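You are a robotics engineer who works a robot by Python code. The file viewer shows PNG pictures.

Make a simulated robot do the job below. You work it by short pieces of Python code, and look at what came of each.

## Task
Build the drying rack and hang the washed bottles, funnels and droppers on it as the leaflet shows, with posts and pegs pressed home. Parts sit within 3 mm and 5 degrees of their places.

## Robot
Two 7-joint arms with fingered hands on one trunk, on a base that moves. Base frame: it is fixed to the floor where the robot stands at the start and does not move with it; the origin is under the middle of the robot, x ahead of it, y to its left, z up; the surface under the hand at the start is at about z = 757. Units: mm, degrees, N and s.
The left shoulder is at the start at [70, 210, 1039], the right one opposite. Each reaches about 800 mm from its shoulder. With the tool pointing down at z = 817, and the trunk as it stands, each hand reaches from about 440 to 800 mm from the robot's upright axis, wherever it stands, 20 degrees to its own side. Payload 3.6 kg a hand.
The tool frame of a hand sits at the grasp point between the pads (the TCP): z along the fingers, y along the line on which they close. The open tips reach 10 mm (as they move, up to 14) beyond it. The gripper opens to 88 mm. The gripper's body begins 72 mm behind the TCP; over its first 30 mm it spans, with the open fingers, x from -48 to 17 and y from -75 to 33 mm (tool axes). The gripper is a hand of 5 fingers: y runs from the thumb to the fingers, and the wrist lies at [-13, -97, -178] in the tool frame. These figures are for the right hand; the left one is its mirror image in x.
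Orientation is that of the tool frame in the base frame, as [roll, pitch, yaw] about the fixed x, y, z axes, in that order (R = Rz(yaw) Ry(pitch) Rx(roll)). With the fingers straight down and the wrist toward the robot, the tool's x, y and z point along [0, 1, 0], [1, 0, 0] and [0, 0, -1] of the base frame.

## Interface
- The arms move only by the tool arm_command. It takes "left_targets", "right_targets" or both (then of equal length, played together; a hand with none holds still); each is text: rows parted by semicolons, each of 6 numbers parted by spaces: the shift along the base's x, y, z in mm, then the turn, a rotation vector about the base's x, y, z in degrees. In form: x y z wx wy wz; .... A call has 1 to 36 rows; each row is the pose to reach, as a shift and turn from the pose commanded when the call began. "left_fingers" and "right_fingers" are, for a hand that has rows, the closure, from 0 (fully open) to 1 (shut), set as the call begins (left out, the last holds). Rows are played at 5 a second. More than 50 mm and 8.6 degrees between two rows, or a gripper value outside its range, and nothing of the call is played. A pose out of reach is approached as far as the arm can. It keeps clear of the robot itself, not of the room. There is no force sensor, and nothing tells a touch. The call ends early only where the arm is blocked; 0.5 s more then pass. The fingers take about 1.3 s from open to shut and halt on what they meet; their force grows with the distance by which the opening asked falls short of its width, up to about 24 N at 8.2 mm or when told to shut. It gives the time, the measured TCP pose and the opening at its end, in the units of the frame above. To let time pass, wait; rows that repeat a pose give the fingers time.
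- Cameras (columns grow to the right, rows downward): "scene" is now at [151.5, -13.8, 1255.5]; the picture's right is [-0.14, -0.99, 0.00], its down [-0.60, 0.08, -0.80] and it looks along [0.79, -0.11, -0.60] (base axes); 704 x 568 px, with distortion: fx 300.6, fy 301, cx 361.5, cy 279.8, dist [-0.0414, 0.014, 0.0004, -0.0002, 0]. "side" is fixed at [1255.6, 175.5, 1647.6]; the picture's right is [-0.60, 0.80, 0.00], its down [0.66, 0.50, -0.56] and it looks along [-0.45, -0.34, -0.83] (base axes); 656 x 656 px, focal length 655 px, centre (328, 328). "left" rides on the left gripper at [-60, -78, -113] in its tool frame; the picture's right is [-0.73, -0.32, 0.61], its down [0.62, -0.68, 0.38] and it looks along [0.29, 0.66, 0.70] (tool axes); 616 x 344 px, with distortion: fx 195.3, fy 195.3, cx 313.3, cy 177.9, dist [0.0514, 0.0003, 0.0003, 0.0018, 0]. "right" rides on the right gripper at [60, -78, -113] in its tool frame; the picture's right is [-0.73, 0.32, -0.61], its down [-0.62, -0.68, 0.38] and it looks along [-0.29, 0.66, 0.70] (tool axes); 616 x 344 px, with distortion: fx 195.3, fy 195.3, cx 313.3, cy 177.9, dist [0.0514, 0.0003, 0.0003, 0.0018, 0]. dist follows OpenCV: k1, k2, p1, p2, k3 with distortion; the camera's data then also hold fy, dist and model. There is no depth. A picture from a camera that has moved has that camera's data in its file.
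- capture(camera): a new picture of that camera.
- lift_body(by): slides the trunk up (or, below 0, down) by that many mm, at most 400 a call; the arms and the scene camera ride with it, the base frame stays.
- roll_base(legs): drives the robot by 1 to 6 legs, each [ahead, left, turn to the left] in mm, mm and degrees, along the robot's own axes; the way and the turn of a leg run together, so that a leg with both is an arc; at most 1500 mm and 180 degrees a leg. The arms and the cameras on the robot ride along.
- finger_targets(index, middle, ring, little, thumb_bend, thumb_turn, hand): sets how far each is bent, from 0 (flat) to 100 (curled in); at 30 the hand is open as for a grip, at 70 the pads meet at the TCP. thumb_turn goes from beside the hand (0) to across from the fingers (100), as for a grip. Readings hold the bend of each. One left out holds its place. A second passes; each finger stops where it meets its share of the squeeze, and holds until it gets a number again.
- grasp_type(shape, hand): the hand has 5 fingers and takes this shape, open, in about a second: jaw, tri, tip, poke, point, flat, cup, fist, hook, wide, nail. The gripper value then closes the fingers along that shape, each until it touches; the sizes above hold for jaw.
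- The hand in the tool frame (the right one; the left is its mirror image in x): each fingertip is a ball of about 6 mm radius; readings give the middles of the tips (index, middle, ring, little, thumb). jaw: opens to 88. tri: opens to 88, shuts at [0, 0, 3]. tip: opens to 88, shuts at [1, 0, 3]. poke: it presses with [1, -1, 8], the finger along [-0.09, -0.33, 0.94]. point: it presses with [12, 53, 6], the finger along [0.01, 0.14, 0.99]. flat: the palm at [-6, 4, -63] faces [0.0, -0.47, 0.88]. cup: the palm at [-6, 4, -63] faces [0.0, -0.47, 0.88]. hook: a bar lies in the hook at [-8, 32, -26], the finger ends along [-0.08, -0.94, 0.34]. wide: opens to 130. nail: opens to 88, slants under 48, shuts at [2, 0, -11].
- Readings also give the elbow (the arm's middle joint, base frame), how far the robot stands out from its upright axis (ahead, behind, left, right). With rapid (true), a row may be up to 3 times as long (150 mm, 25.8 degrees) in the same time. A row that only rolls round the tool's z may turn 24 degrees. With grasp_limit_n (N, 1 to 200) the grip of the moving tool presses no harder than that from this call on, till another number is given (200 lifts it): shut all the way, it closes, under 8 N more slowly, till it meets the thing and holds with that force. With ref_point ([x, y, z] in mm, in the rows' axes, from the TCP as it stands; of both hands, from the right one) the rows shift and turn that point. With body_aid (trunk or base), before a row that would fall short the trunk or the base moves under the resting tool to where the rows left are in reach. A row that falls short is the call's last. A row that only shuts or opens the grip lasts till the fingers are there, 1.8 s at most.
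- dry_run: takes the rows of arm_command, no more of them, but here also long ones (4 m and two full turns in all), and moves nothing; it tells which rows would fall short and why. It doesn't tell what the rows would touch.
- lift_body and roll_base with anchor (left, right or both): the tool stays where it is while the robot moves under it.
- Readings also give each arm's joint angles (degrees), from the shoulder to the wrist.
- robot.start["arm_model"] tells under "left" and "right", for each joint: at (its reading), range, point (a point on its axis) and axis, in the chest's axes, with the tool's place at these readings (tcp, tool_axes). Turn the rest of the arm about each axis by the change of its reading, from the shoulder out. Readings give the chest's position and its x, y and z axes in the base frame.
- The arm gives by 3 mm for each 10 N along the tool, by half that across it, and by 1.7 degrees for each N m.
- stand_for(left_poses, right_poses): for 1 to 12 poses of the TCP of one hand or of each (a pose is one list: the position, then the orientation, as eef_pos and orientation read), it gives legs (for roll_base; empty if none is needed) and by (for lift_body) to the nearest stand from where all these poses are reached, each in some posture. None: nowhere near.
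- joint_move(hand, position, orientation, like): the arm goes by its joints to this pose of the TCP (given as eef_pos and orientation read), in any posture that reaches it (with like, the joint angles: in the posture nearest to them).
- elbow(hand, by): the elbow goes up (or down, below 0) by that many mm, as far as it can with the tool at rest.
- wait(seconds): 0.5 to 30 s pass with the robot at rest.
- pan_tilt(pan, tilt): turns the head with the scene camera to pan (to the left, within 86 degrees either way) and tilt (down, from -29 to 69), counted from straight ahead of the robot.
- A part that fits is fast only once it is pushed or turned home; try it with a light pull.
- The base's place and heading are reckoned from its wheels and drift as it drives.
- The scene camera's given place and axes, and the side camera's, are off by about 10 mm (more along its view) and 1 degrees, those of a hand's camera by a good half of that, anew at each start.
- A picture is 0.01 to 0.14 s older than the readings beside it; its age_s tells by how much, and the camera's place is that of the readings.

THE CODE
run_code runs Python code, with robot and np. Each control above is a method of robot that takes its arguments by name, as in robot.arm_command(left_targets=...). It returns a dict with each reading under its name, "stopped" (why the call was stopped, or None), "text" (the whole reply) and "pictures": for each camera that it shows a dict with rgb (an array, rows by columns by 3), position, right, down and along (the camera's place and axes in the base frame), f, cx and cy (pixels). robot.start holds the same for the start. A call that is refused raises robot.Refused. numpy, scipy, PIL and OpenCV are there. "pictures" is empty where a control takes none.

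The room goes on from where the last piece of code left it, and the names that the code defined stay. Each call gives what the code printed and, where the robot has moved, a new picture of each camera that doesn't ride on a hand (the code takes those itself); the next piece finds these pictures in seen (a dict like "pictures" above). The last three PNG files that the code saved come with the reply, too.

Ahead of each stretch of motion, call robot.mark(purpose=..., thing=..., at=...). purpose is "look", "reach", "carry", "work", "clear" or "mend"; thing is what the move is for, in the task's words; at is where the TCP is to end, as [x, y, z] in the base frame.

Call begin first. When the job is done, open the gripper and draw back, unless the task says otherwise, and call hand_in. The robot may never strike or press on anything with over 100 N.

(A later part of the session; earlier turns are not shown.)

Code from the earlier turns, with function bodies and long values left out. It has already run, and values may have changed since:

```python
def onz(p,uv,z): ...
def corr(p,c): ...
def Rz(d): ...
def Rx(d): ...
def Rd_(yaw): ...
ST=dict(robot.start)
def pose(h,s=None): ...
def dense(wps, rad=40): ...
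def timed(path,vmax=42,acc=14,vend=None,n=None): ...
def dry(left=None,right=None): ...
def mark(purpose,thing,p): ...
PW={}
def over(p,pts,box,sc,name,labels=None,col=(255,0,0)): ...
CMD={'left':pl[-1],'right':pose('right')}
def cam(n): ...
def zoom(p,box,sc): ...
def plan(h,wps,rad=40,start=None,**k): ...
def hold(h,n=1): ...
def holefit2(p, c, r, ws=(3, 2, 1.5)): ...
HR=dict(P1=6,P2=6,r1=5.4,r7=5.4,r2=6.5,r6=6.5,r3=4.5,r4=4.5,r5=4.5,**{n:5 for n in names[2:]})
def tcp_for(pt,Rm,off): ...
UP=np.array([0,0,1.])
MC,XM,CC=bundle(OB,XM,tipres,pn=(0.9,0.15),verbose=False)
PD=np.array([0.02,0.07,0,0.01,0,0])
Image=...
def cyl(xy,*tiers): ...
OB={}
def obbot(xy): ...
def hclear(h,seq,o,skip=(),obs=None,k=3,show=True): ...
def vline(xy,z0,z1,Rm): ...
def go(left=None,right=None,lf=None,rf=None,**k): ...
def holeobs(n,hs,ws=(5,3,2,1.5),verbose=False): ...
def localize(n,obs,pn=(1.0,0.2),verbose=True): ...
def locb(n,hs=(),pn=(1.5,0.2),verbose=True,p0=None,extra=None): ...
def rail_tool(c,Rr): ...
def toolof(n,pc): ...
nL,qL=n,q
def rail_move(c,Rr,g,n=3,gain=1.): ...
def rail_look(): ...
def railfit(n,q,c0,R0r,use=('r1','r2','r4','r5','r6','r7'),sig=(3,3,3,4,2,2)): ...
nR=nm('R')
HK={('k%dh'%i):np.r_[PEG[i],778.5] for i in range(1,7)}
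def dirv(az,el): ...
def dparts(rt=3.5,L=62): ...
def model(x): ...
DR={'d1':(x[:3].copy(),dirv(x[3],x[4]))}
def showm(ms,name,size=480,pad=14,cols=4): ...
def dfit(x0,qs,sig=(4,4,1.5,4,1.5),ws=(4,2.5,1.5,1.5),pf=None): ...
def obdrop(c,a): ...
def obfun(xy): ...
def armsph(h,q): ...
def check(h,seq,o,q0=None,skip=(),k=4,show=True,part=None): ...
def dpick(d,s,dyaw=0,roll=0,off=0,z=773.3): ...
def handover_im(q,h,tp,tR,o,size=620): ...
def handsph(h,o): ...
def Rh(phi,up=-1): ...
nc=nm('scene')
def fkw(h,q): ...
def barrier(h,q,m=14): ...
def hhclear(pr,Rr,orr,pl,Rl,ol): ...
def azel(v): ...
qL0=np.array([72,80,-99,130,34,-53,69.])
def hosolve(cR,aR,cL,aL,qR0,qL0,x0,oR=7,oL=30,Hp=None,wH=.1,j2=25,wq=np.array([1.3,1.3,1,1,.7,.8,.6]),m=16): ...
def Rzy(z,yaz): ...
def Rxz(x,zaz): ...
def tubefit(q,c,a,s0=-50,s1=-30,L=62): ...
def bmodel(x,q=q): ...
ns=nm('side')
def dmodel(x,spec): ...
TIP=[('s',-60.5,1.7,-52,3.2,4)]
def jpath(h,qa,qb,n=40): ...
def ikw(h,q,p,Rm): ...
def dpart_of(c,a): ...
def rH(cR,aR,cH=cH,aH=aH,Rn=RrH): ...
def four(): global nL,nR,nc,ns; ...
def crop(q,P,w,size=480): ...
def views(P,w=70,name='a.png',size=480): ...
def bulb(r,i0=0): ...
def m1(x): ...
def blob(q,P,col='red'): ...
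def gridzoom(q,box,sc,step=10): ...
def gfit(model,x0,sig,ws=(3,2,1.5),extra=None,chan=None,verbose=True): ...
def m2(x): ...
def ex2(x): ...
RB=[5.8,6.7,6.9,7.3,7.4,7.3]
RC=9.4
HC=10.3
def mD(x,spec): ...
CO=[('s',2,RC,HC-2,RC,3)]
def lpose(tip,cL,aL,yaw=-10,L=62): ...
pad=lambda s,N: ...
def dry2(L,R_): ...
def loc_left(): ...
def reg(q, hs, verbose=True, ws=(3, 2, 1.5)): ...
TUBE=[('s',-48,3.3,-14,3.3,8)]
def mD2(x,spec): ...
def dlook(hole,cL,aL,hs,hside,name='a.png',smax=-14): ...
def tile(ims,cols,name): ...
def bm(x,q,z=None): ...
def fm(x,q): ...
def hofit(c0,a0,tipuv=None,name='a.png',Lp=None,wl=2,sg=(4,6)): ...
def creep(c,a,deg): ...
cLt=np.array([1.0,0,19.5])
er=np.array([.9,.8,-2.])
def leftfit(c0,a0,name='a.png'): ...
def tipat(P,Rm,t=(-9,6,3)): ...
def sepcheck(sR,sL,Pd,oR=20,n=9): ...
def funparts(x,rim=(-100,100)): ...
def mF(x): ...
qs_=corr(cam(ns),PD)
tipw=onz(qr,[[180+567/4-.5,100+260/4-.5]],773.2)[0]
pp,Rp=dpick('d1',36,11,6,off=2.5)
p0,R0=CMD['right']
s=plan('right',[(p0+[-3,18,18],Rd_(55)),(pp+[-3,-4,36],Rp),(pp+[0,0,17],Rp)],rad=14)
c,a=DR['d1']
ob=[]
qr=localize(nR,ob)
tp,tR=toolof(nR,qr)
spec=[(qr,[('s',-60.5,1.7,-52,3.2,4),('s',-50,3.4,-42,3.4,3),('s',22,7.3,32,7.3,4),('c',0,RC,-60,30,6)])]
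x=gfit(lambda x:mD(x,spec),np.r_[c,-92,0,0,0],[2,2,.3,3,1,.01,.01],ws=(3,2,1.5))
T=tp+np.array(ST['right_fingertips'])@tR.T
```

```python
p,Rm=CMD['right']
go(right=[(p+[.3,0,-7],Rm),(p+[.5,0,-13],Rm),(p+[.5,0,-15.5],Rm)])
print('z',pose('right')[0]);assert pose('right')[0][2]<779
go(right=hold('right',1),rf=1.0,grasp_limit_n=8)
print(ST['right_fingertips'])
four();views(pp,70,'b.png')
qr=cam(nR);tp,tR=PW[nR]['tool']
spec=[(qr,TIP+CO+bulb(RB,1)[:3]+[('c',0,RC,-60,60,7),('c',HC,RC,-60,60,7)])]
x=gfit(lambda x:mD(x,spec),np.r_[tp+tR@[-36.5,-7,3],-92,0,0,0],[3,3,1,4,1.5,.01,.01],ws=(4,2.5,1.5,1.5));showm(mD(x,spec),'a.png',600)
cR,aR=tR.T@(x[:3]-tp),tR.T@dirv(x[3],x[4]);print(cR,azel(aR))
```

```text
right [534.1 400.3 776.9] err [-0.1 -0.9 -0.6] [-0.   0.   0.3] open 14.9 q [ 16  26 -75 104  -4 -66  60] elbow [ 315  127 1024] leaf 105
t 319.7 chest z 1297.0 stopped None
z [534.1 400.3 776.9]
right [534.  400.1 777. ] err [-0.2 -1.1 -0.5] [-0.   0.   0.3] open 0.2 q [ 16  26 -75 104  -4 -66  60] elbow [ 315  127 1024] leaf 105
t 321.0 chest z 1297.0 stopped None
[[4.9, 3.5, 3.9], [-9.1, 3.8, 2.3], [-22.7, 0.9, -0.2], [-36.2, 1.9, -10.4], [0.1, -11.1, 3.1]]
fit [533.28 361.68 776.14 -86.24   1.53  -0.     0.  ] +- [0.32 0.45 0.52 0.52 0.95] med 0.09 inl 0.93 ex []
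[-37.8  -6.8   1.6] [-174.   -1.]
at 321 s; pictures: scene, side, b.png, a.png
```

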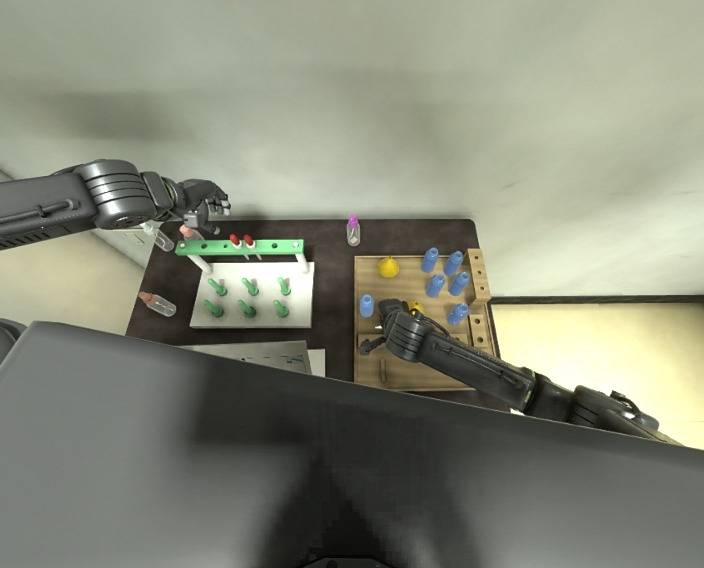

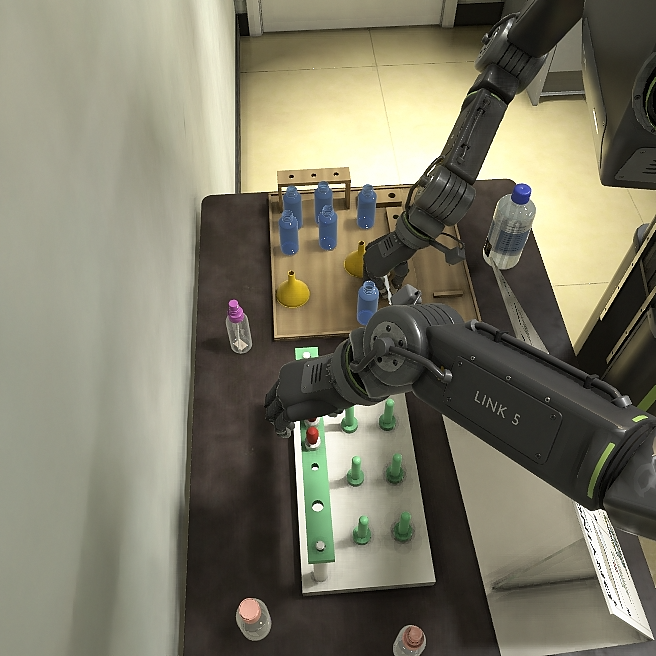

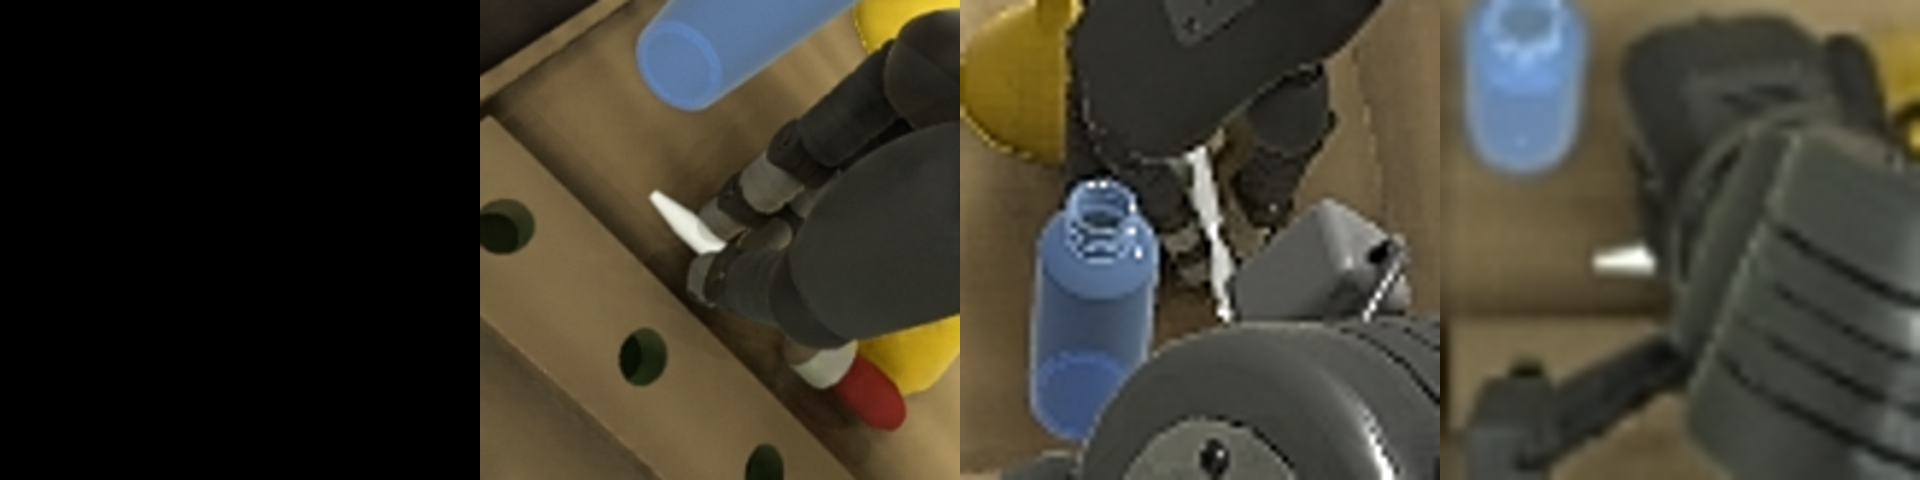

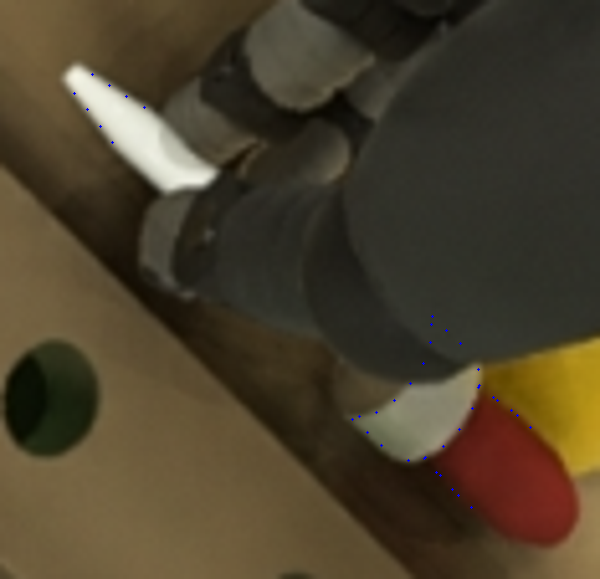

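```python
OB.pop('d1',None);XM['f1'][0]+=7;OB['f1']=obfun(XM['f1'])
cRp=np.array([-37.3,-8.,4.]);aRp=dirv(-172,7)
aH=dirv(33,54);cH=np.array([620,503,972.])
pH,RH_=rH(cRp,aRp,cH,aH)
p0,R0=CMD['right']
s=plan('right',[(p0+[-1,0,30],R0),(p0+[5,5,110],Rz(30)@R0),(pH,RH_)],rad=[20,50]);q=check('right',s[1:],5,part=dpart_of(cR,aR),k=5)
RlH=Rzy(-aH,-24);plH=tcp_for(cH,RlH,cLt)
sl=timed(dense([CMD['left'],(plH+aH*45+[10,45,5],RlH),(plH+aH*45-er,RlH)]),n=14);sl=hold('left',len(s)-len(sl))+sl
check('left',sl,30);print('hh',min(hhclear(a[0],a[1],5,b[0],b[1],30).min() for a,b in zip(s,sl)))
dry2(sl,s)
mark('carry','dropper',pH)
go(left=sl,right=s)
four();print(ST['right_fingertips'])
Image.fromarray(gridzoom(cam(nR),(270,170,400,330),5)).save('c.png')
tp,tR=PW[nR]['tool']
cD,aD=hofit(tp+tR@cRp,tR@aRp,None,Lp=[('c',HC,RC,-120,120,10),('c',0,RC,-70,70,7)],wl=4)
```

```text
right n 21 fails [] step 6 b6:5 part-f1:12 f1:24 holder:25 part-holder:27 | q [  59   27 -108  117    1  -33  -25] J6 -71.0 -33.0 elbow [ 460.   92. 1145.]
left n 22 fails [] step 6 D2:48 D1:50 rail:88 P1:90 | q [ 76  62 -92 119  81 -51  59] J6 -51.0 -46.0 elbow [ 532.  885. 1253.]
hh 55.22395568048009
DRY: every row is in reach
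left [ 650.6  524.1 1026. ] err [-0.1  2.1 -0.6] [ 0.1 -0.2  0.1] open 29.6 q [ 76  62 -92 121  80 -51  59] elbow [ 532  884 1254] leaf 178
right [600.1 492.9 939.4] err [-0.6 -0.5 -0.9] [-0.   0.3  0.1] open 0.2 q [  60   28 -108  118    0  -34  -24] elbow [ 459   90 1146] leaf 117
t 325.8 chest z 1298.0 stopped None
[[6.4, 2.7, 3.4], [-10.1, 2.9, 3.9], [-23.4, 1.1, -0.8], [-34.7, 3.2, -11.8], [-0.4, -3.5, 1.0]]
fit [605.21 486.57 854.46   9.19 -78.23   0.    -0.    35.74  18.4   91.93  47.71] +- [0.37 0.33 1.16 2.98 1.38] med 0.24 inl 0.68 ex [39.7 19.6 -4.9  2.1 61.7 27.4 14.5  4.8  5.6]
in right [72.3 15.4 42.6] [16. 40.]
in left [ 37.   38.3 173.4] [0.5 0.5 0.7] grip pt [ 45.4  46.8 184.7]
at 326 s; pictures: scene, side, c.png, a.png
```

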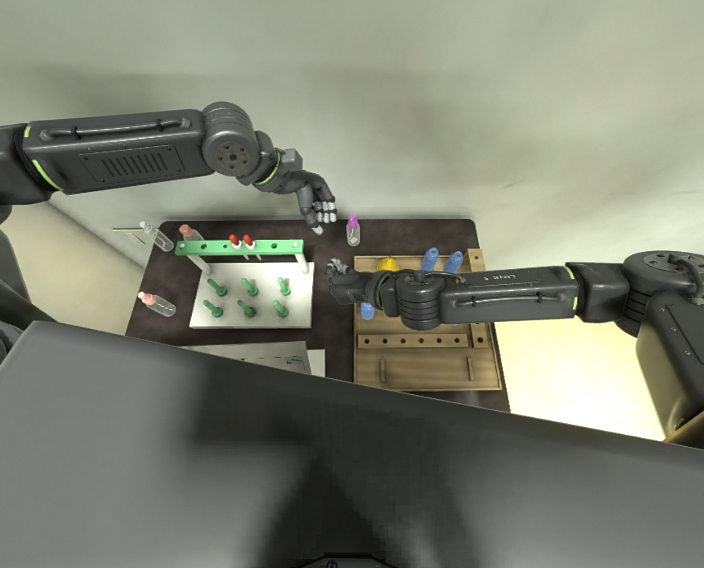

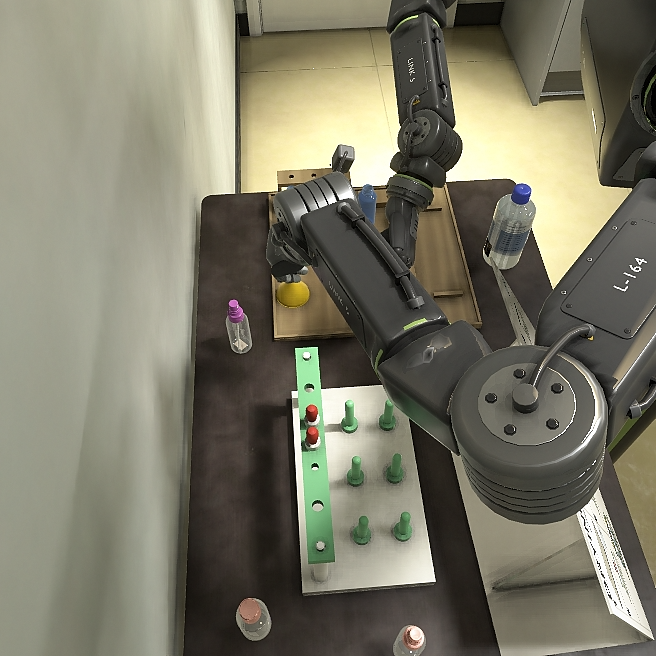

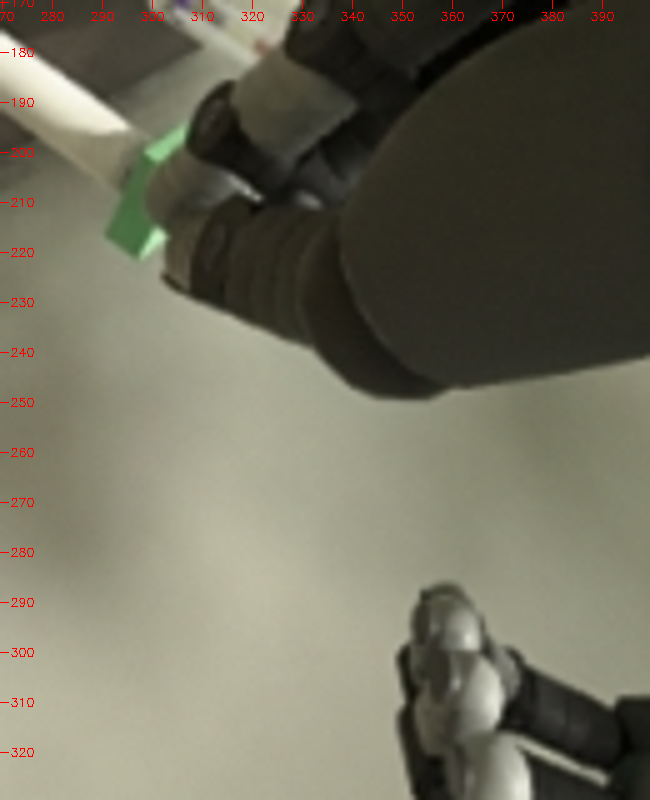

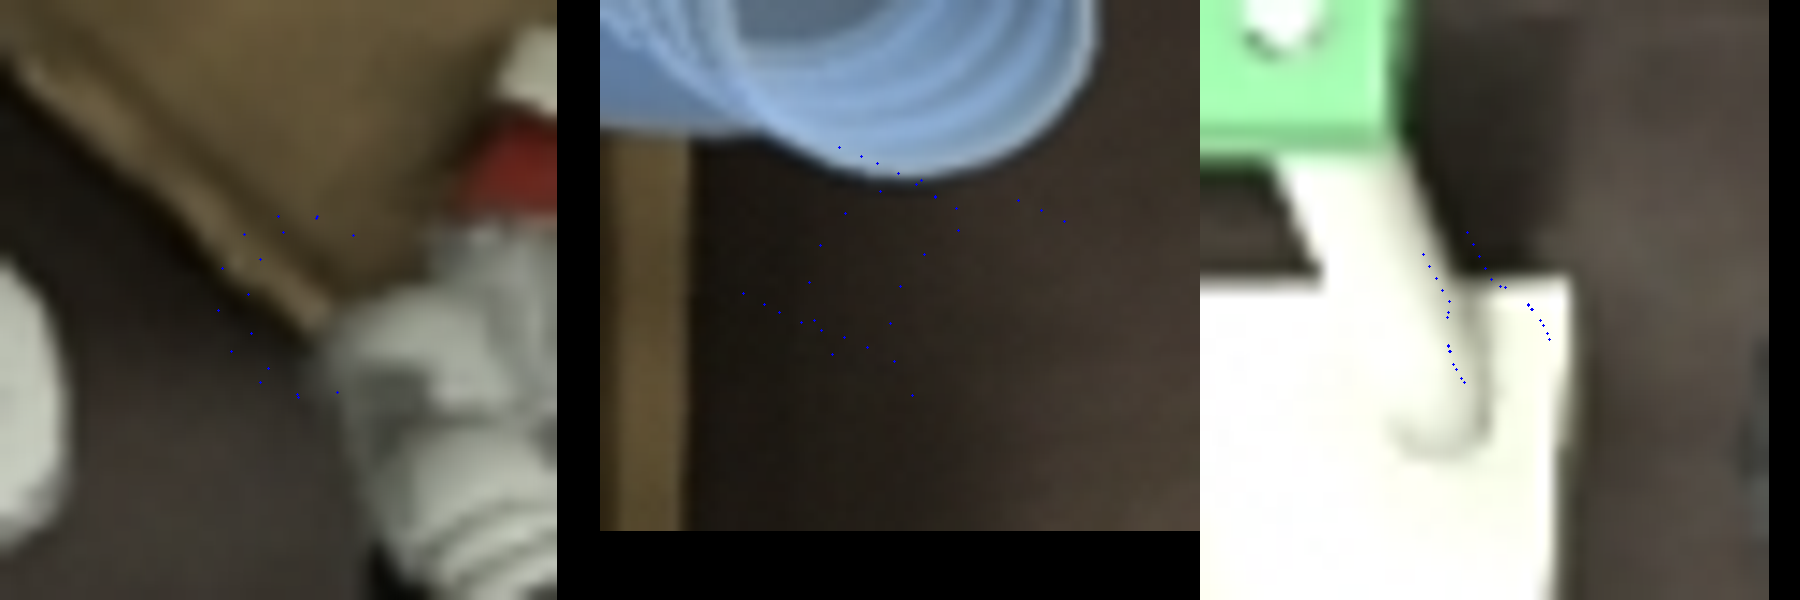

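```python
Image.fromarray(gridzoom(cam(nL),(280,60,616,344),4,20)).save('a.png')
Image.fromarray(zoom(cam(nR),(0,0,616,344),2.6)).save('b.png')
Image.fromarray(gridzoom(cam(nc),(320,220,520,400),6,20)).save('c.png')
```

```text
at 326 s; pictures: a.png, b.png, c.png
```

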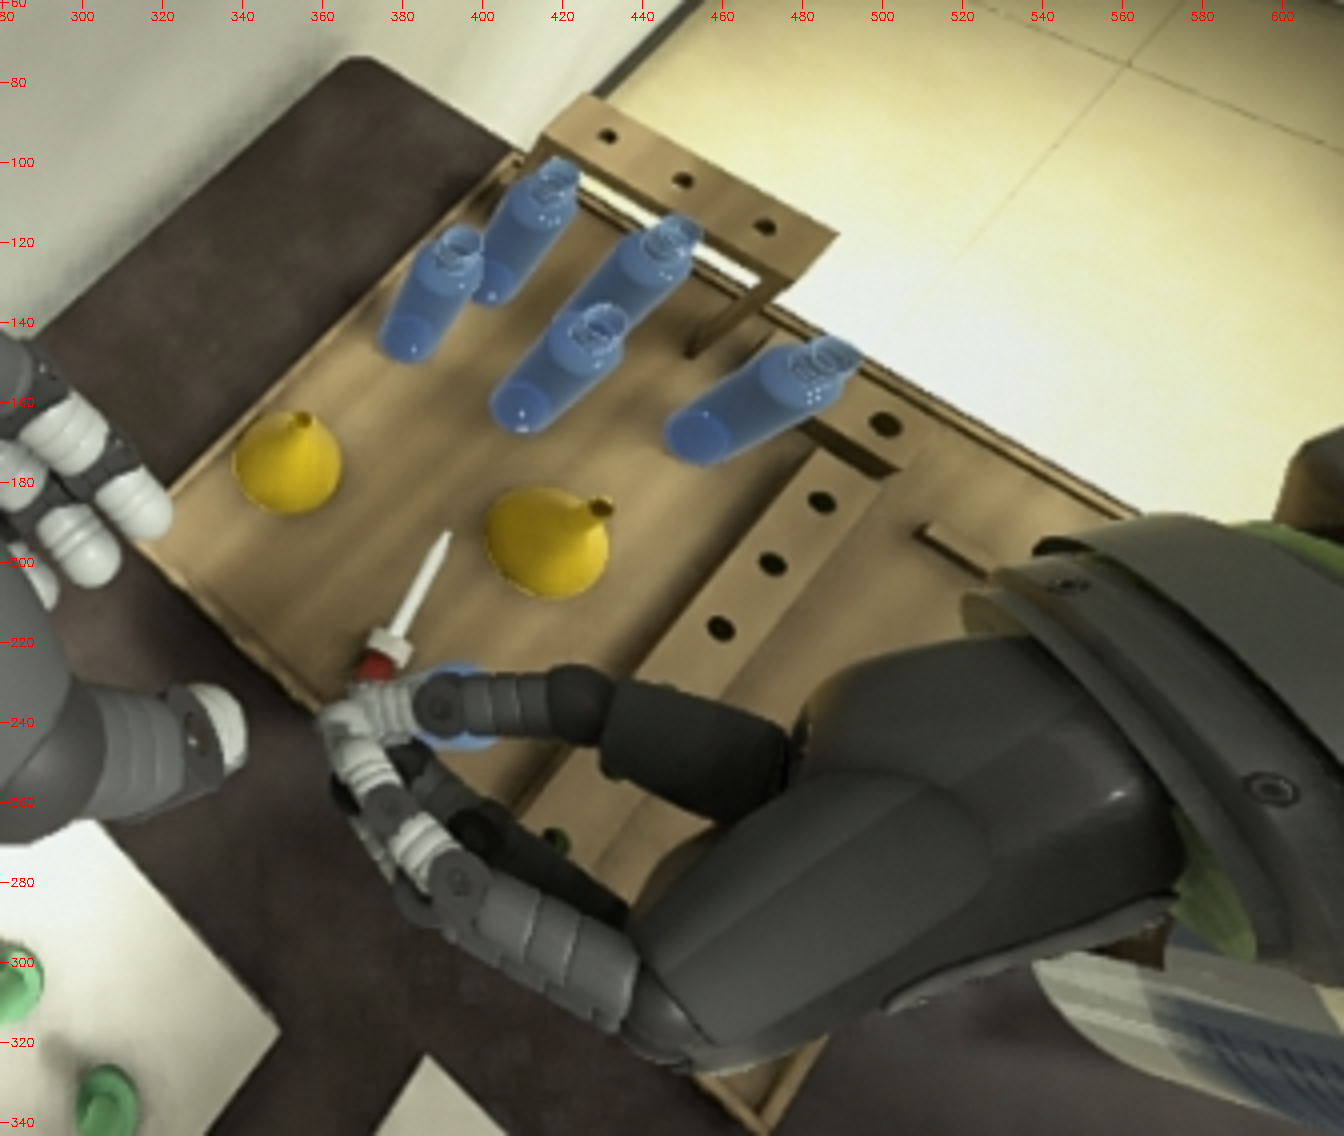

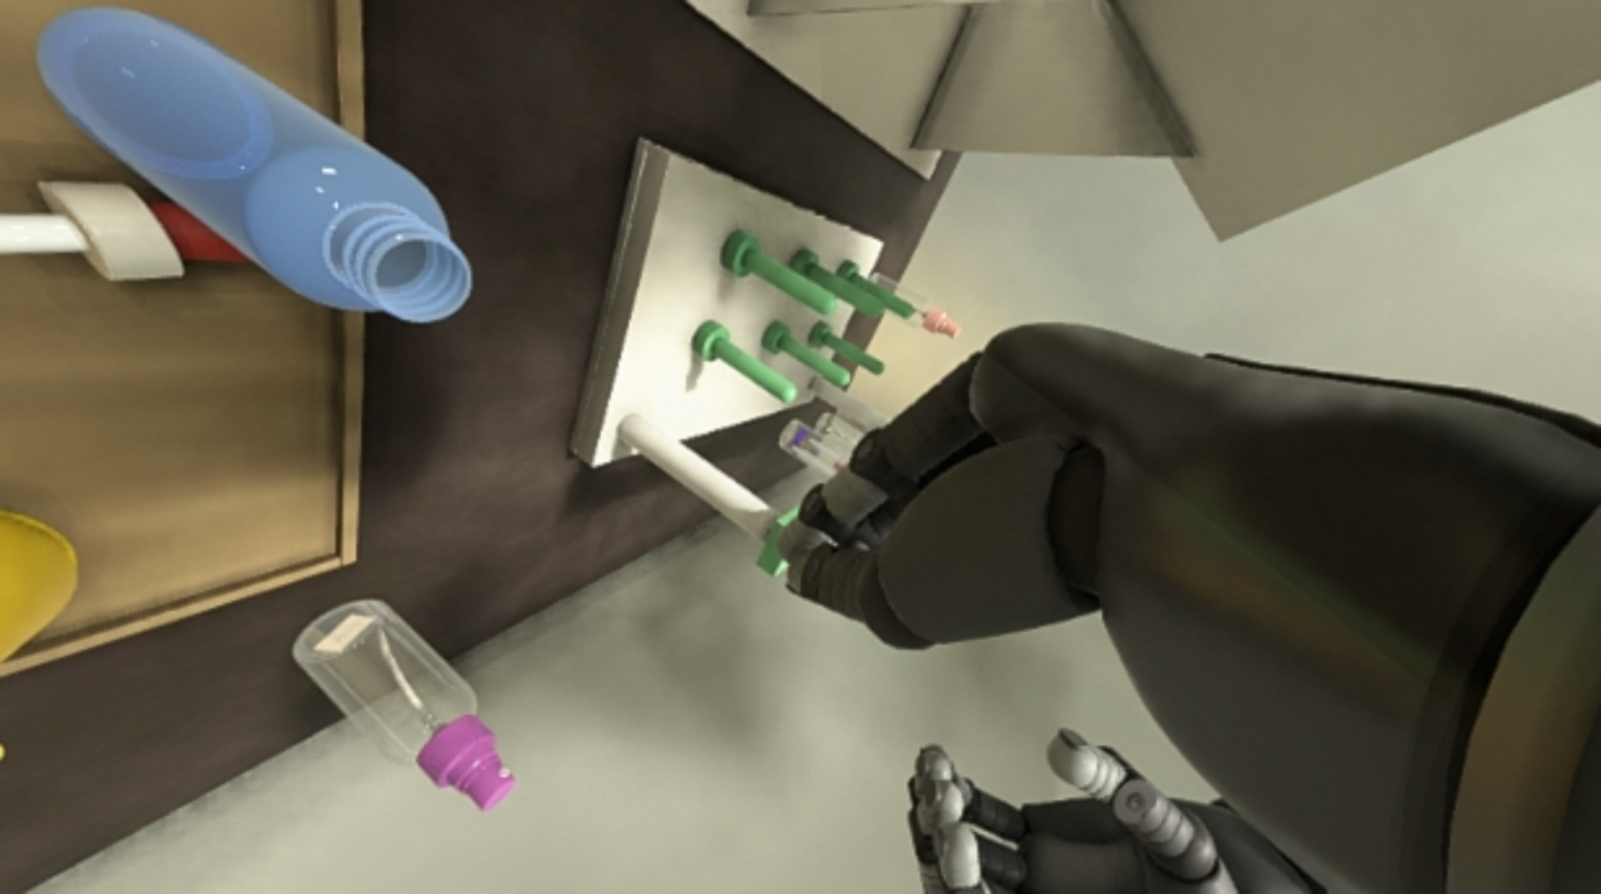

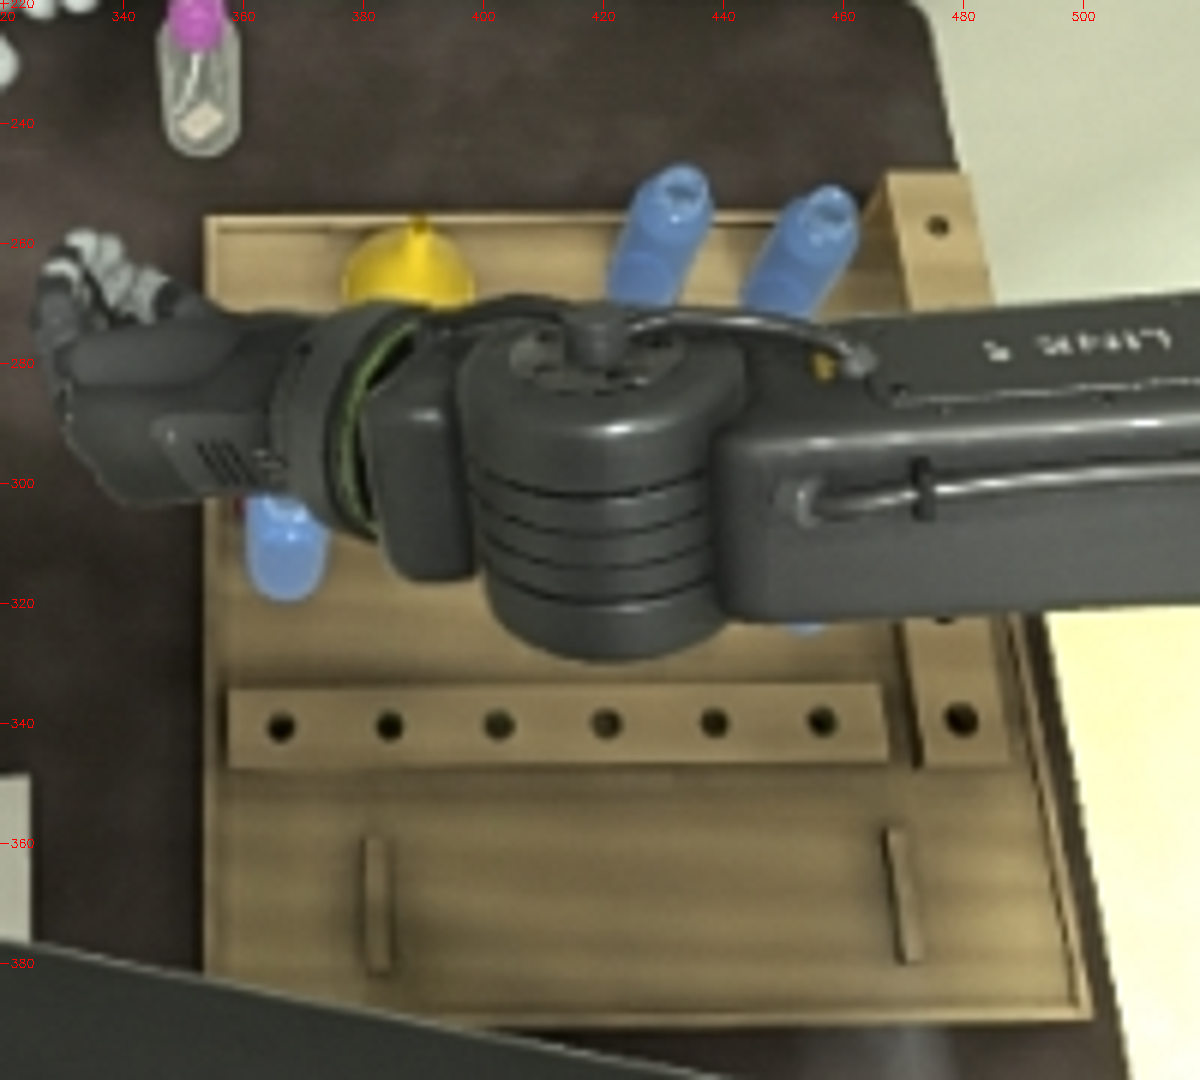

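```python
ql=localize(nL,holeobs(nL,list(HK)+['s1','s2','s3'],verbose=True));qr=locb(nR)
tipw=onz(ql,[[391.4,192.5]],773.2)[0];colw=onz(ql,[[377.3,220]],773.2)[0];print(tipw,colw)
a=(colw-tipw)/np.linalg.norm(colw-tipw)
spec=[(ql,TUBE+TIP+[('s',2,RC,8,RC,3),('c',HC,RC,-60,60,6)]),(qr,[('s',-12,3.4,-3,3.4,3),('s',2,RC,8,RC,3),('c',0,RC,-60,60,6),('c',HC,RC,-60,60,6)])]
x=gfit(lambda x:mD(x,spec),np.r_[(tipw+62*a)[:2],773.2,azel(a)[0],0,0,0,0,0],[3,3,.5,4,2,.01,.01,1.5,1.5],ws=(4,2.5,1.5,1.5));ms=mD(x,spec)
DR['d1']=(np.array([x[0],x[1],773.2]),dirv(x[3],0));OB['d1']=obdrop(*DR['d1'])
P6=onz(qr,[[416/2.6-.5,279/2.6-.5]],855.5)[0];print('b6',P6,XM['b6'])
Pf=onz(ql,[[429.7,186.5]],823)[0];print('f1',Pf,onz(ql,[[355.2,164]],823)[0])
def mF1(x): return [(ql,np.r_[x[:2],763.7],UP,funparts([28.7,37.5,5.6,x[2],4.8]))]
xf=gfit(mF1,[*Pf[:2],59],[3,3,2],ws=(4,2.5,1.5),chan=[1,.5,-1.5]);ms+=mF1(xf)
xb=gfit(lambda x:bm(x,qr),[*P6[:2],92,9.6],[3,3,1,.5]);ms+=bm(xb,qr)
showm(ms,'a.png',480)
```

```text
L312 ['k1h', 'k2h', 'k3h', 's1', 's2', 's3']
L312 loc [-0.34 -0.01 -1.26 -0.26 -0.04 -0.27] res [0.25 0.24 0.18 0.07 0.21 0.34]
R313 loc [ 0.38  0.97  0.12  0.11 -0.05  0.02] edges [ 0 34  0  9] holes [] res 0.06
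[609.9 363.9 773.2] [595.6 426.3 773.2]
fit [595.49 425.01 773.29 102.86   0.18   0.    -0.    -1.48   0.37] +- [0.19 0.3  0.47 0.25 0.7 ] med 0.10 inl 0.97 ex []
b6 [564.1 441.6 855.5] [571.6 446.6 855. ]
f1 [573.3 332.9 823. ] [693.4 387.4 823. ]
fit [570.93 331.95  55.84] +- [0.15 0.34 0.8 ] med 0.36 inl 0.67 ex []
fit [563.92 442.47  90.97   9.75] +- [0.12 0.17 0.3  0.05] med 0.32 inl 0.64 ex []
at 326 s; pictures: a.png
```

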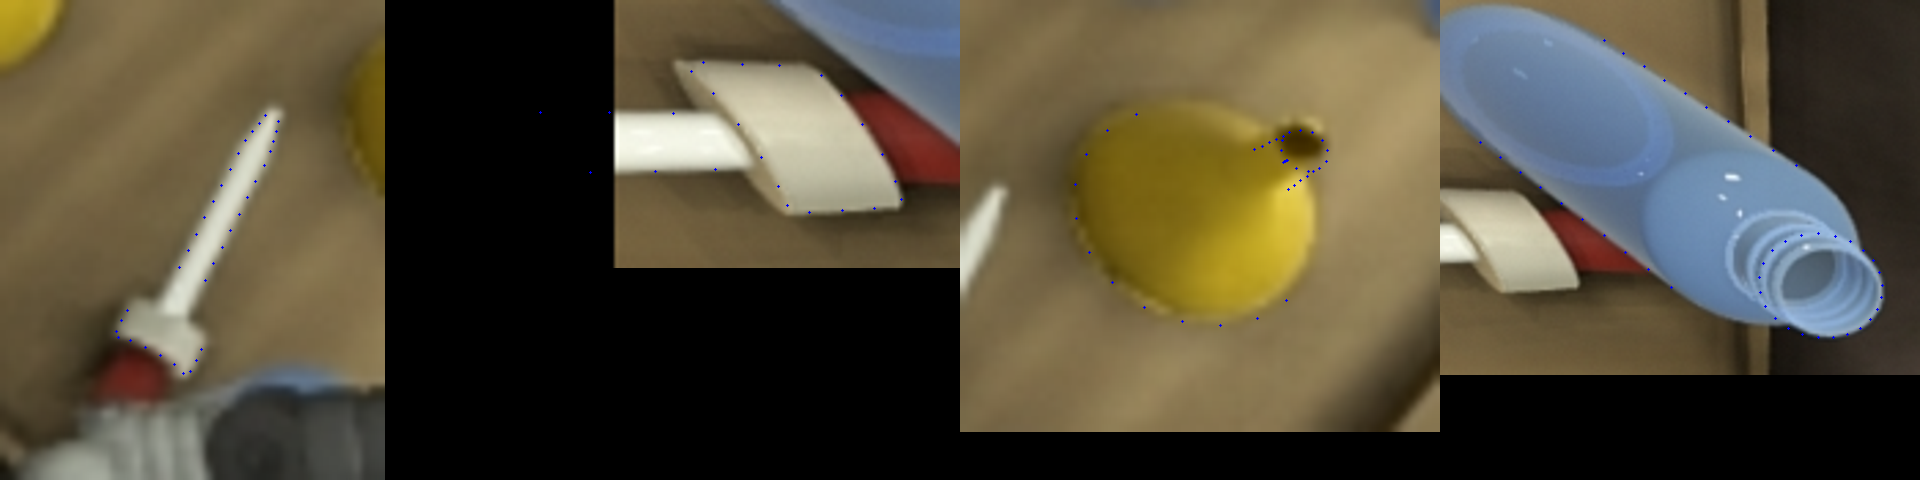

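```python
XM['b6'][:2]=[563.9,442.3];OB['b6']=obbot(XM['b6']);XM['f1'][:2]=[571.5,332.3];OB['f1']=obfun(XM['f1']);XM['f2'][:2]=[693,388.3];OB['f2']=obfun(XM['f2'])
c,a=DR['d1']
Rp=Rd_(azel(-a)[0]+90+10)@Rx(0);pt=c-16*a;pt[2]=773.2;pp=tcp_for(pt,Rp,[0,-1.5,2.8]);print(pp)
p0,R0=CMD['right']
sR=plan('right',[(pp+[0,15,125],Rd_(50)),(pp+[0,0,30],Rp)],rad=50)
q=check('right',sR,20,k=5);qp=check('right',vline(pp,pp[2]+30,pp[2],Rp),20,q0=q,k=5,skip=('d1',))
qpu=check('right',vline(pp,pp[2],pp[2]+100,Rp),5,q0=qp,k=5,skip=('d1',))
cRp=np.array([15.7,2.,2.5]);aRp=dirv(10,0)
qLn=np.array(ST['left_joint angles'],float)
for Hp in([620,500,950],[610,480,920]):
    r_=hosolve(cRp,aRp,cLt,np.array([0,0,-1.]),qpu,(qLn+qL0)/2,np.r_[qpu+[0,0,0,10,-20,0,40],qLn],Hp=np.array(Hp),j2=20)
```

```text
[600.4 410.  776. ]
right n 20 fails [] step 8 b6:15 d1:16 f2:35 f1:50 holder:72 | q [ 27  26 -77 100   6 -55  48] J6 -55.0 -34.0 elbow [ 362.  119. 1045.]
right n 8 fails [] step 1 b6:13 f2:30 f1:38 holder:61 arm-b6:66 | q [ 26  24 -77  94   4 -50  48] J6 -55.0 -50.0 elbow [ 359.  129. 1038.]
right n 8 fails [] step 3 b6:13 f2:34 f1:39 holder:65 arm-b6:66 | q [ 31  28 -75 113  12 -66  47] J6 -66.0 -50.0 elbow [ 376.  104. 1060.]
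2.4 [ 26  23 -63 116  18 -63  91  67  63 -99 120  69 -35  93] R [612. 485. 948.] z [ 94. -46.] y [-11. -13.] axis [56. 37.] L y [ -4. -34.] z [-124.  -37.] hh 12 elb [ 365.  130. 1040.] [ 518.  893. 1230.]
3.6 [  22   28  -63  115   20  -55   95   68   55 -101  116   69  -40   94] R [602. 463. 920.] z [ 93. -41.] y [-13. -17.] axis [48. 39.] L y [ -4. -37.] z [-132.  -39.] hh 12 elb [ 338.  109. 1040.] [ 546.  860. 1216.]
at 326 s; pictures: none, as the robot has not moved
```

```python
aH=dirv(50,54);cH=np.array([622,500,968.])
Rn=Rxz(aH,88);pH,RH_=rH(cRp,aRp,cH,aH,Rn);RlH=Rzy(-aH,-20);plH=tcp_for(cH,RlH,cLt)
D=hhclear(pH,RH_,5,plH,RlH,30);print(D.min(),D[-5:].min(),D[:,-5:].min(),D[-28:].min(),hhclear(pH,RH_,22,plH,RlH,5).min())
s=plan('right',[(pp+[0,0,45],Rp),(pp+[8,12,110],Rp),(pH,RH_)],start=(pp,Rp),rad=40);check('right',s,5,q0=qp,k=4,skip=('d1',),part=dpart_of(cRp,aRp))
check('left',plan('left',[(plH+aH*45,RlH),(plH,RlH)]),30)
dry(right=sR)
mark('mend','dropper',pp)
go(right=sR,rf=0.77)
four();qr=locb(nR);c,a=DR['d1']
spec=[(qr,[('s',2,RC,8,RC,3),('c',HC,RC,-60,60,6),('s',15,6.8,31,7.3,5)])]
Image.fromarray(over(qr,[c,c-62*a,c+40*a,XM['f1'],XM['b6'],XM['f2']],(100,40,520,344),3.5,None)).save('a.png')
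```

```text
8.567654488031295 94.76057649660632 94.76057649660632 53.37033552964796 13.049826240948782
right n 15 fails [] step 6 part-b6:5 b6:13 part-f1:25 f2:38 | q [ 11  22 -51 114  23 -42  80] J6 -67.0 -42.0 elbow [ 302.  144. 1014.]
left n 6 fails [] step 9 rail:73 P1:77 D1:130 spray:139 | q [ 66  64 -94 125  56 -39  76] J6 -50.0 -39.0 elbow [ 516.  895. 1229.]
DRY: every row is in reach
right [599.7 408.7 804.8] err [-0.8 -1.3 -1.2] [ 0.1 -0.1  0.1] open 19.2 q [ 26  26 -76 101   6 -55  47] elbow [ 359  116 1042] leaf 134
t 330.7 chest z 1298.0 stopped None
R317 loc [-0.6   0.39  0.12  0.04  0.04  0.05] edges [0 5 0 0] holes [] res 0.16
at 331 s; pictures: scene, side, a.png
```

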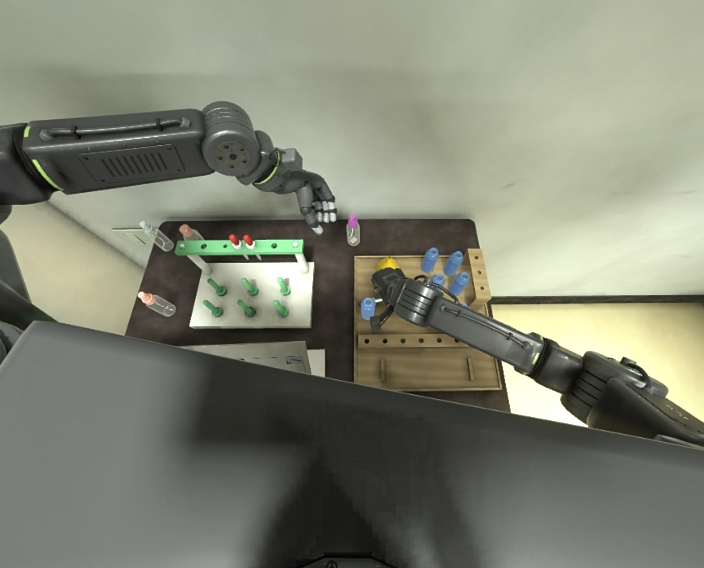

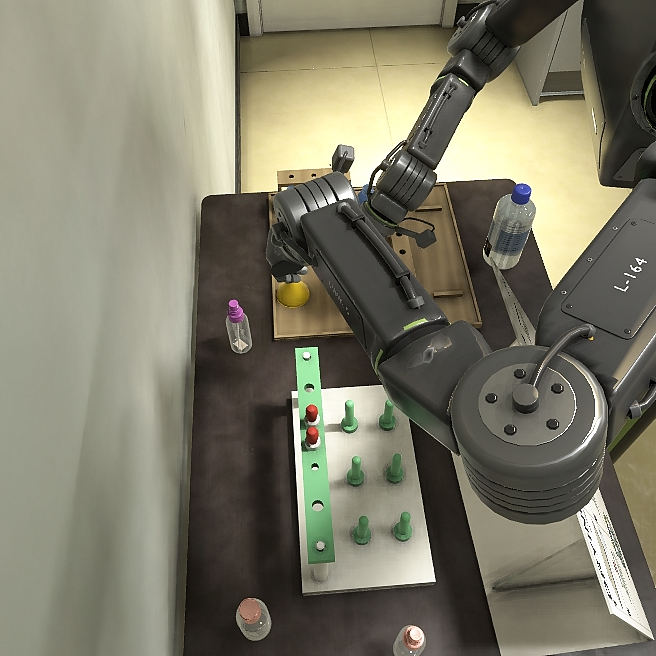

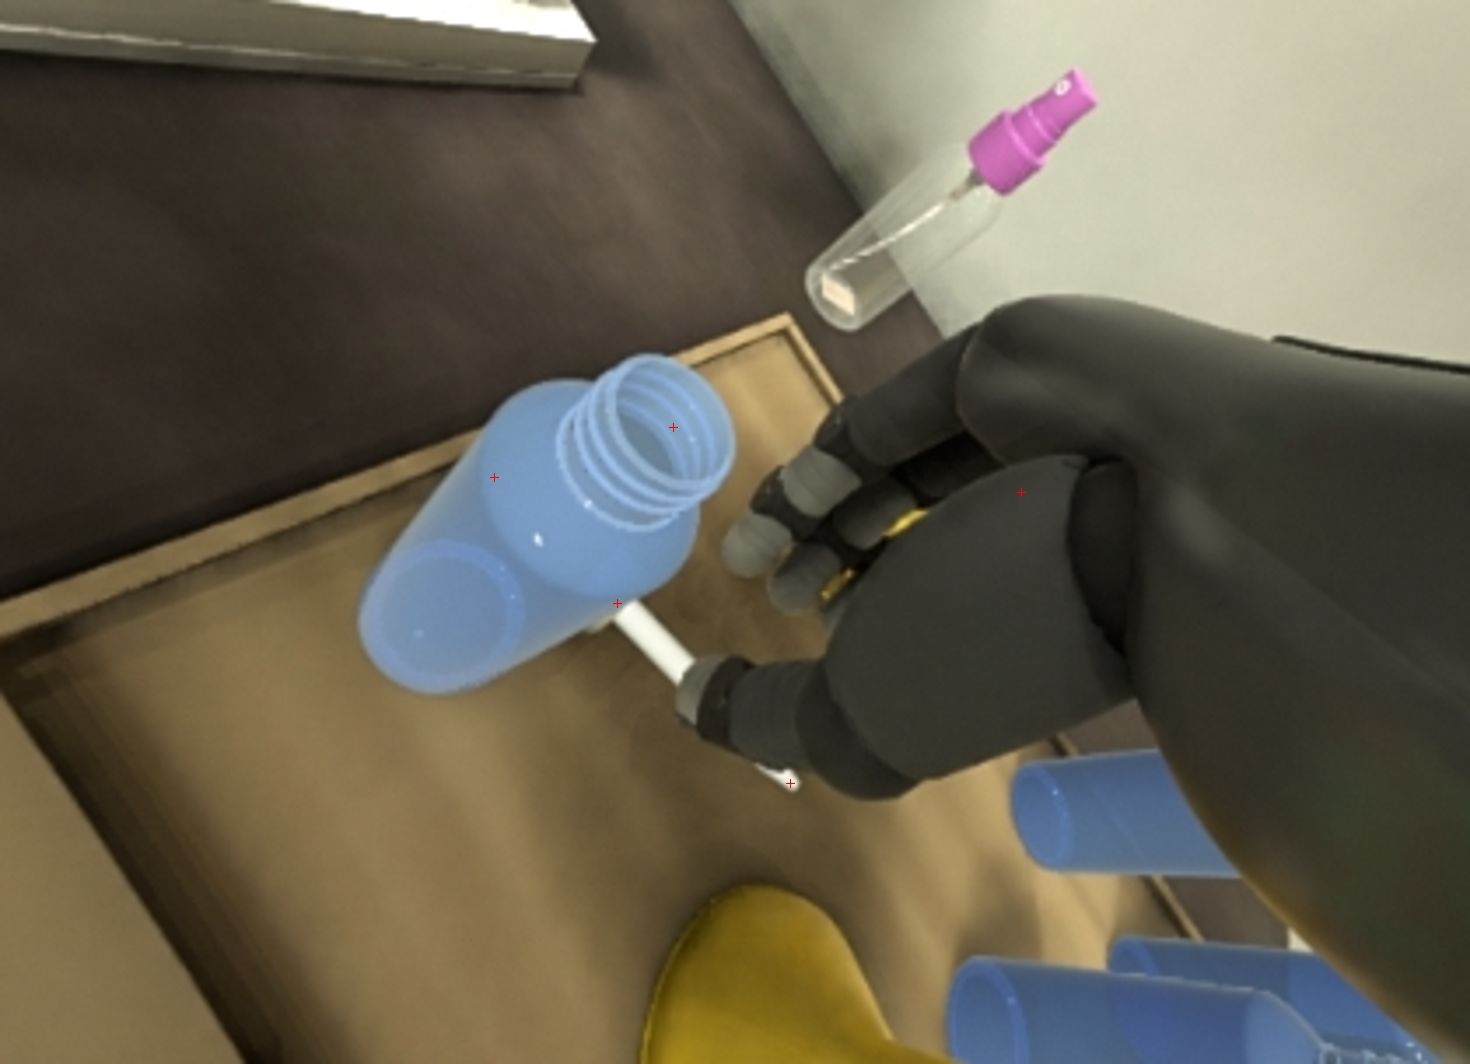

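```python
tg=pp-[-.6,-1.,-.6]-[0,0,.3]
go(right=plan('right',[(tg,Rp)],vmax=16,acc=8))
e=pose('right')[0]-pp;print('err',e);assert np.abs(e).max()<2
go(right=hold('right',1),rf=1.0,grasp_limit_n=6)
print(ST['right_fingertips'])
four();views(pp,70,'b.png')
```

```text
right [601.  411.  775.3] err [ 0.  0. -1.] [-0.   0.   0.2] open 19.2 q [ 26  24 -77  95   3 -50  48] elbow [ 356  128 1036] leaf 138
t 332.0 chest z 1298.0 stopped None
err [ 0.6  1.  -0.7]
right [601.  411.3 775.1] err [-0.   0.3 -1.2] [-0.   0.   0.2] open 1.8 q [ 26  24 -77  95   3 -51  48] elbow [ 359  126 1036] leaf 138
t 333.2 chest z 1298.0 stopped None
[[4.4, 8.7, 4.6], [-8.3, 6.4, 4.3], [-23.1, 2.7, 0.6], [-36.1, 3.1, -9.7], [0.9, -8.3, 2.0]]
at 333 s; pictures: scene, side, b.png
```

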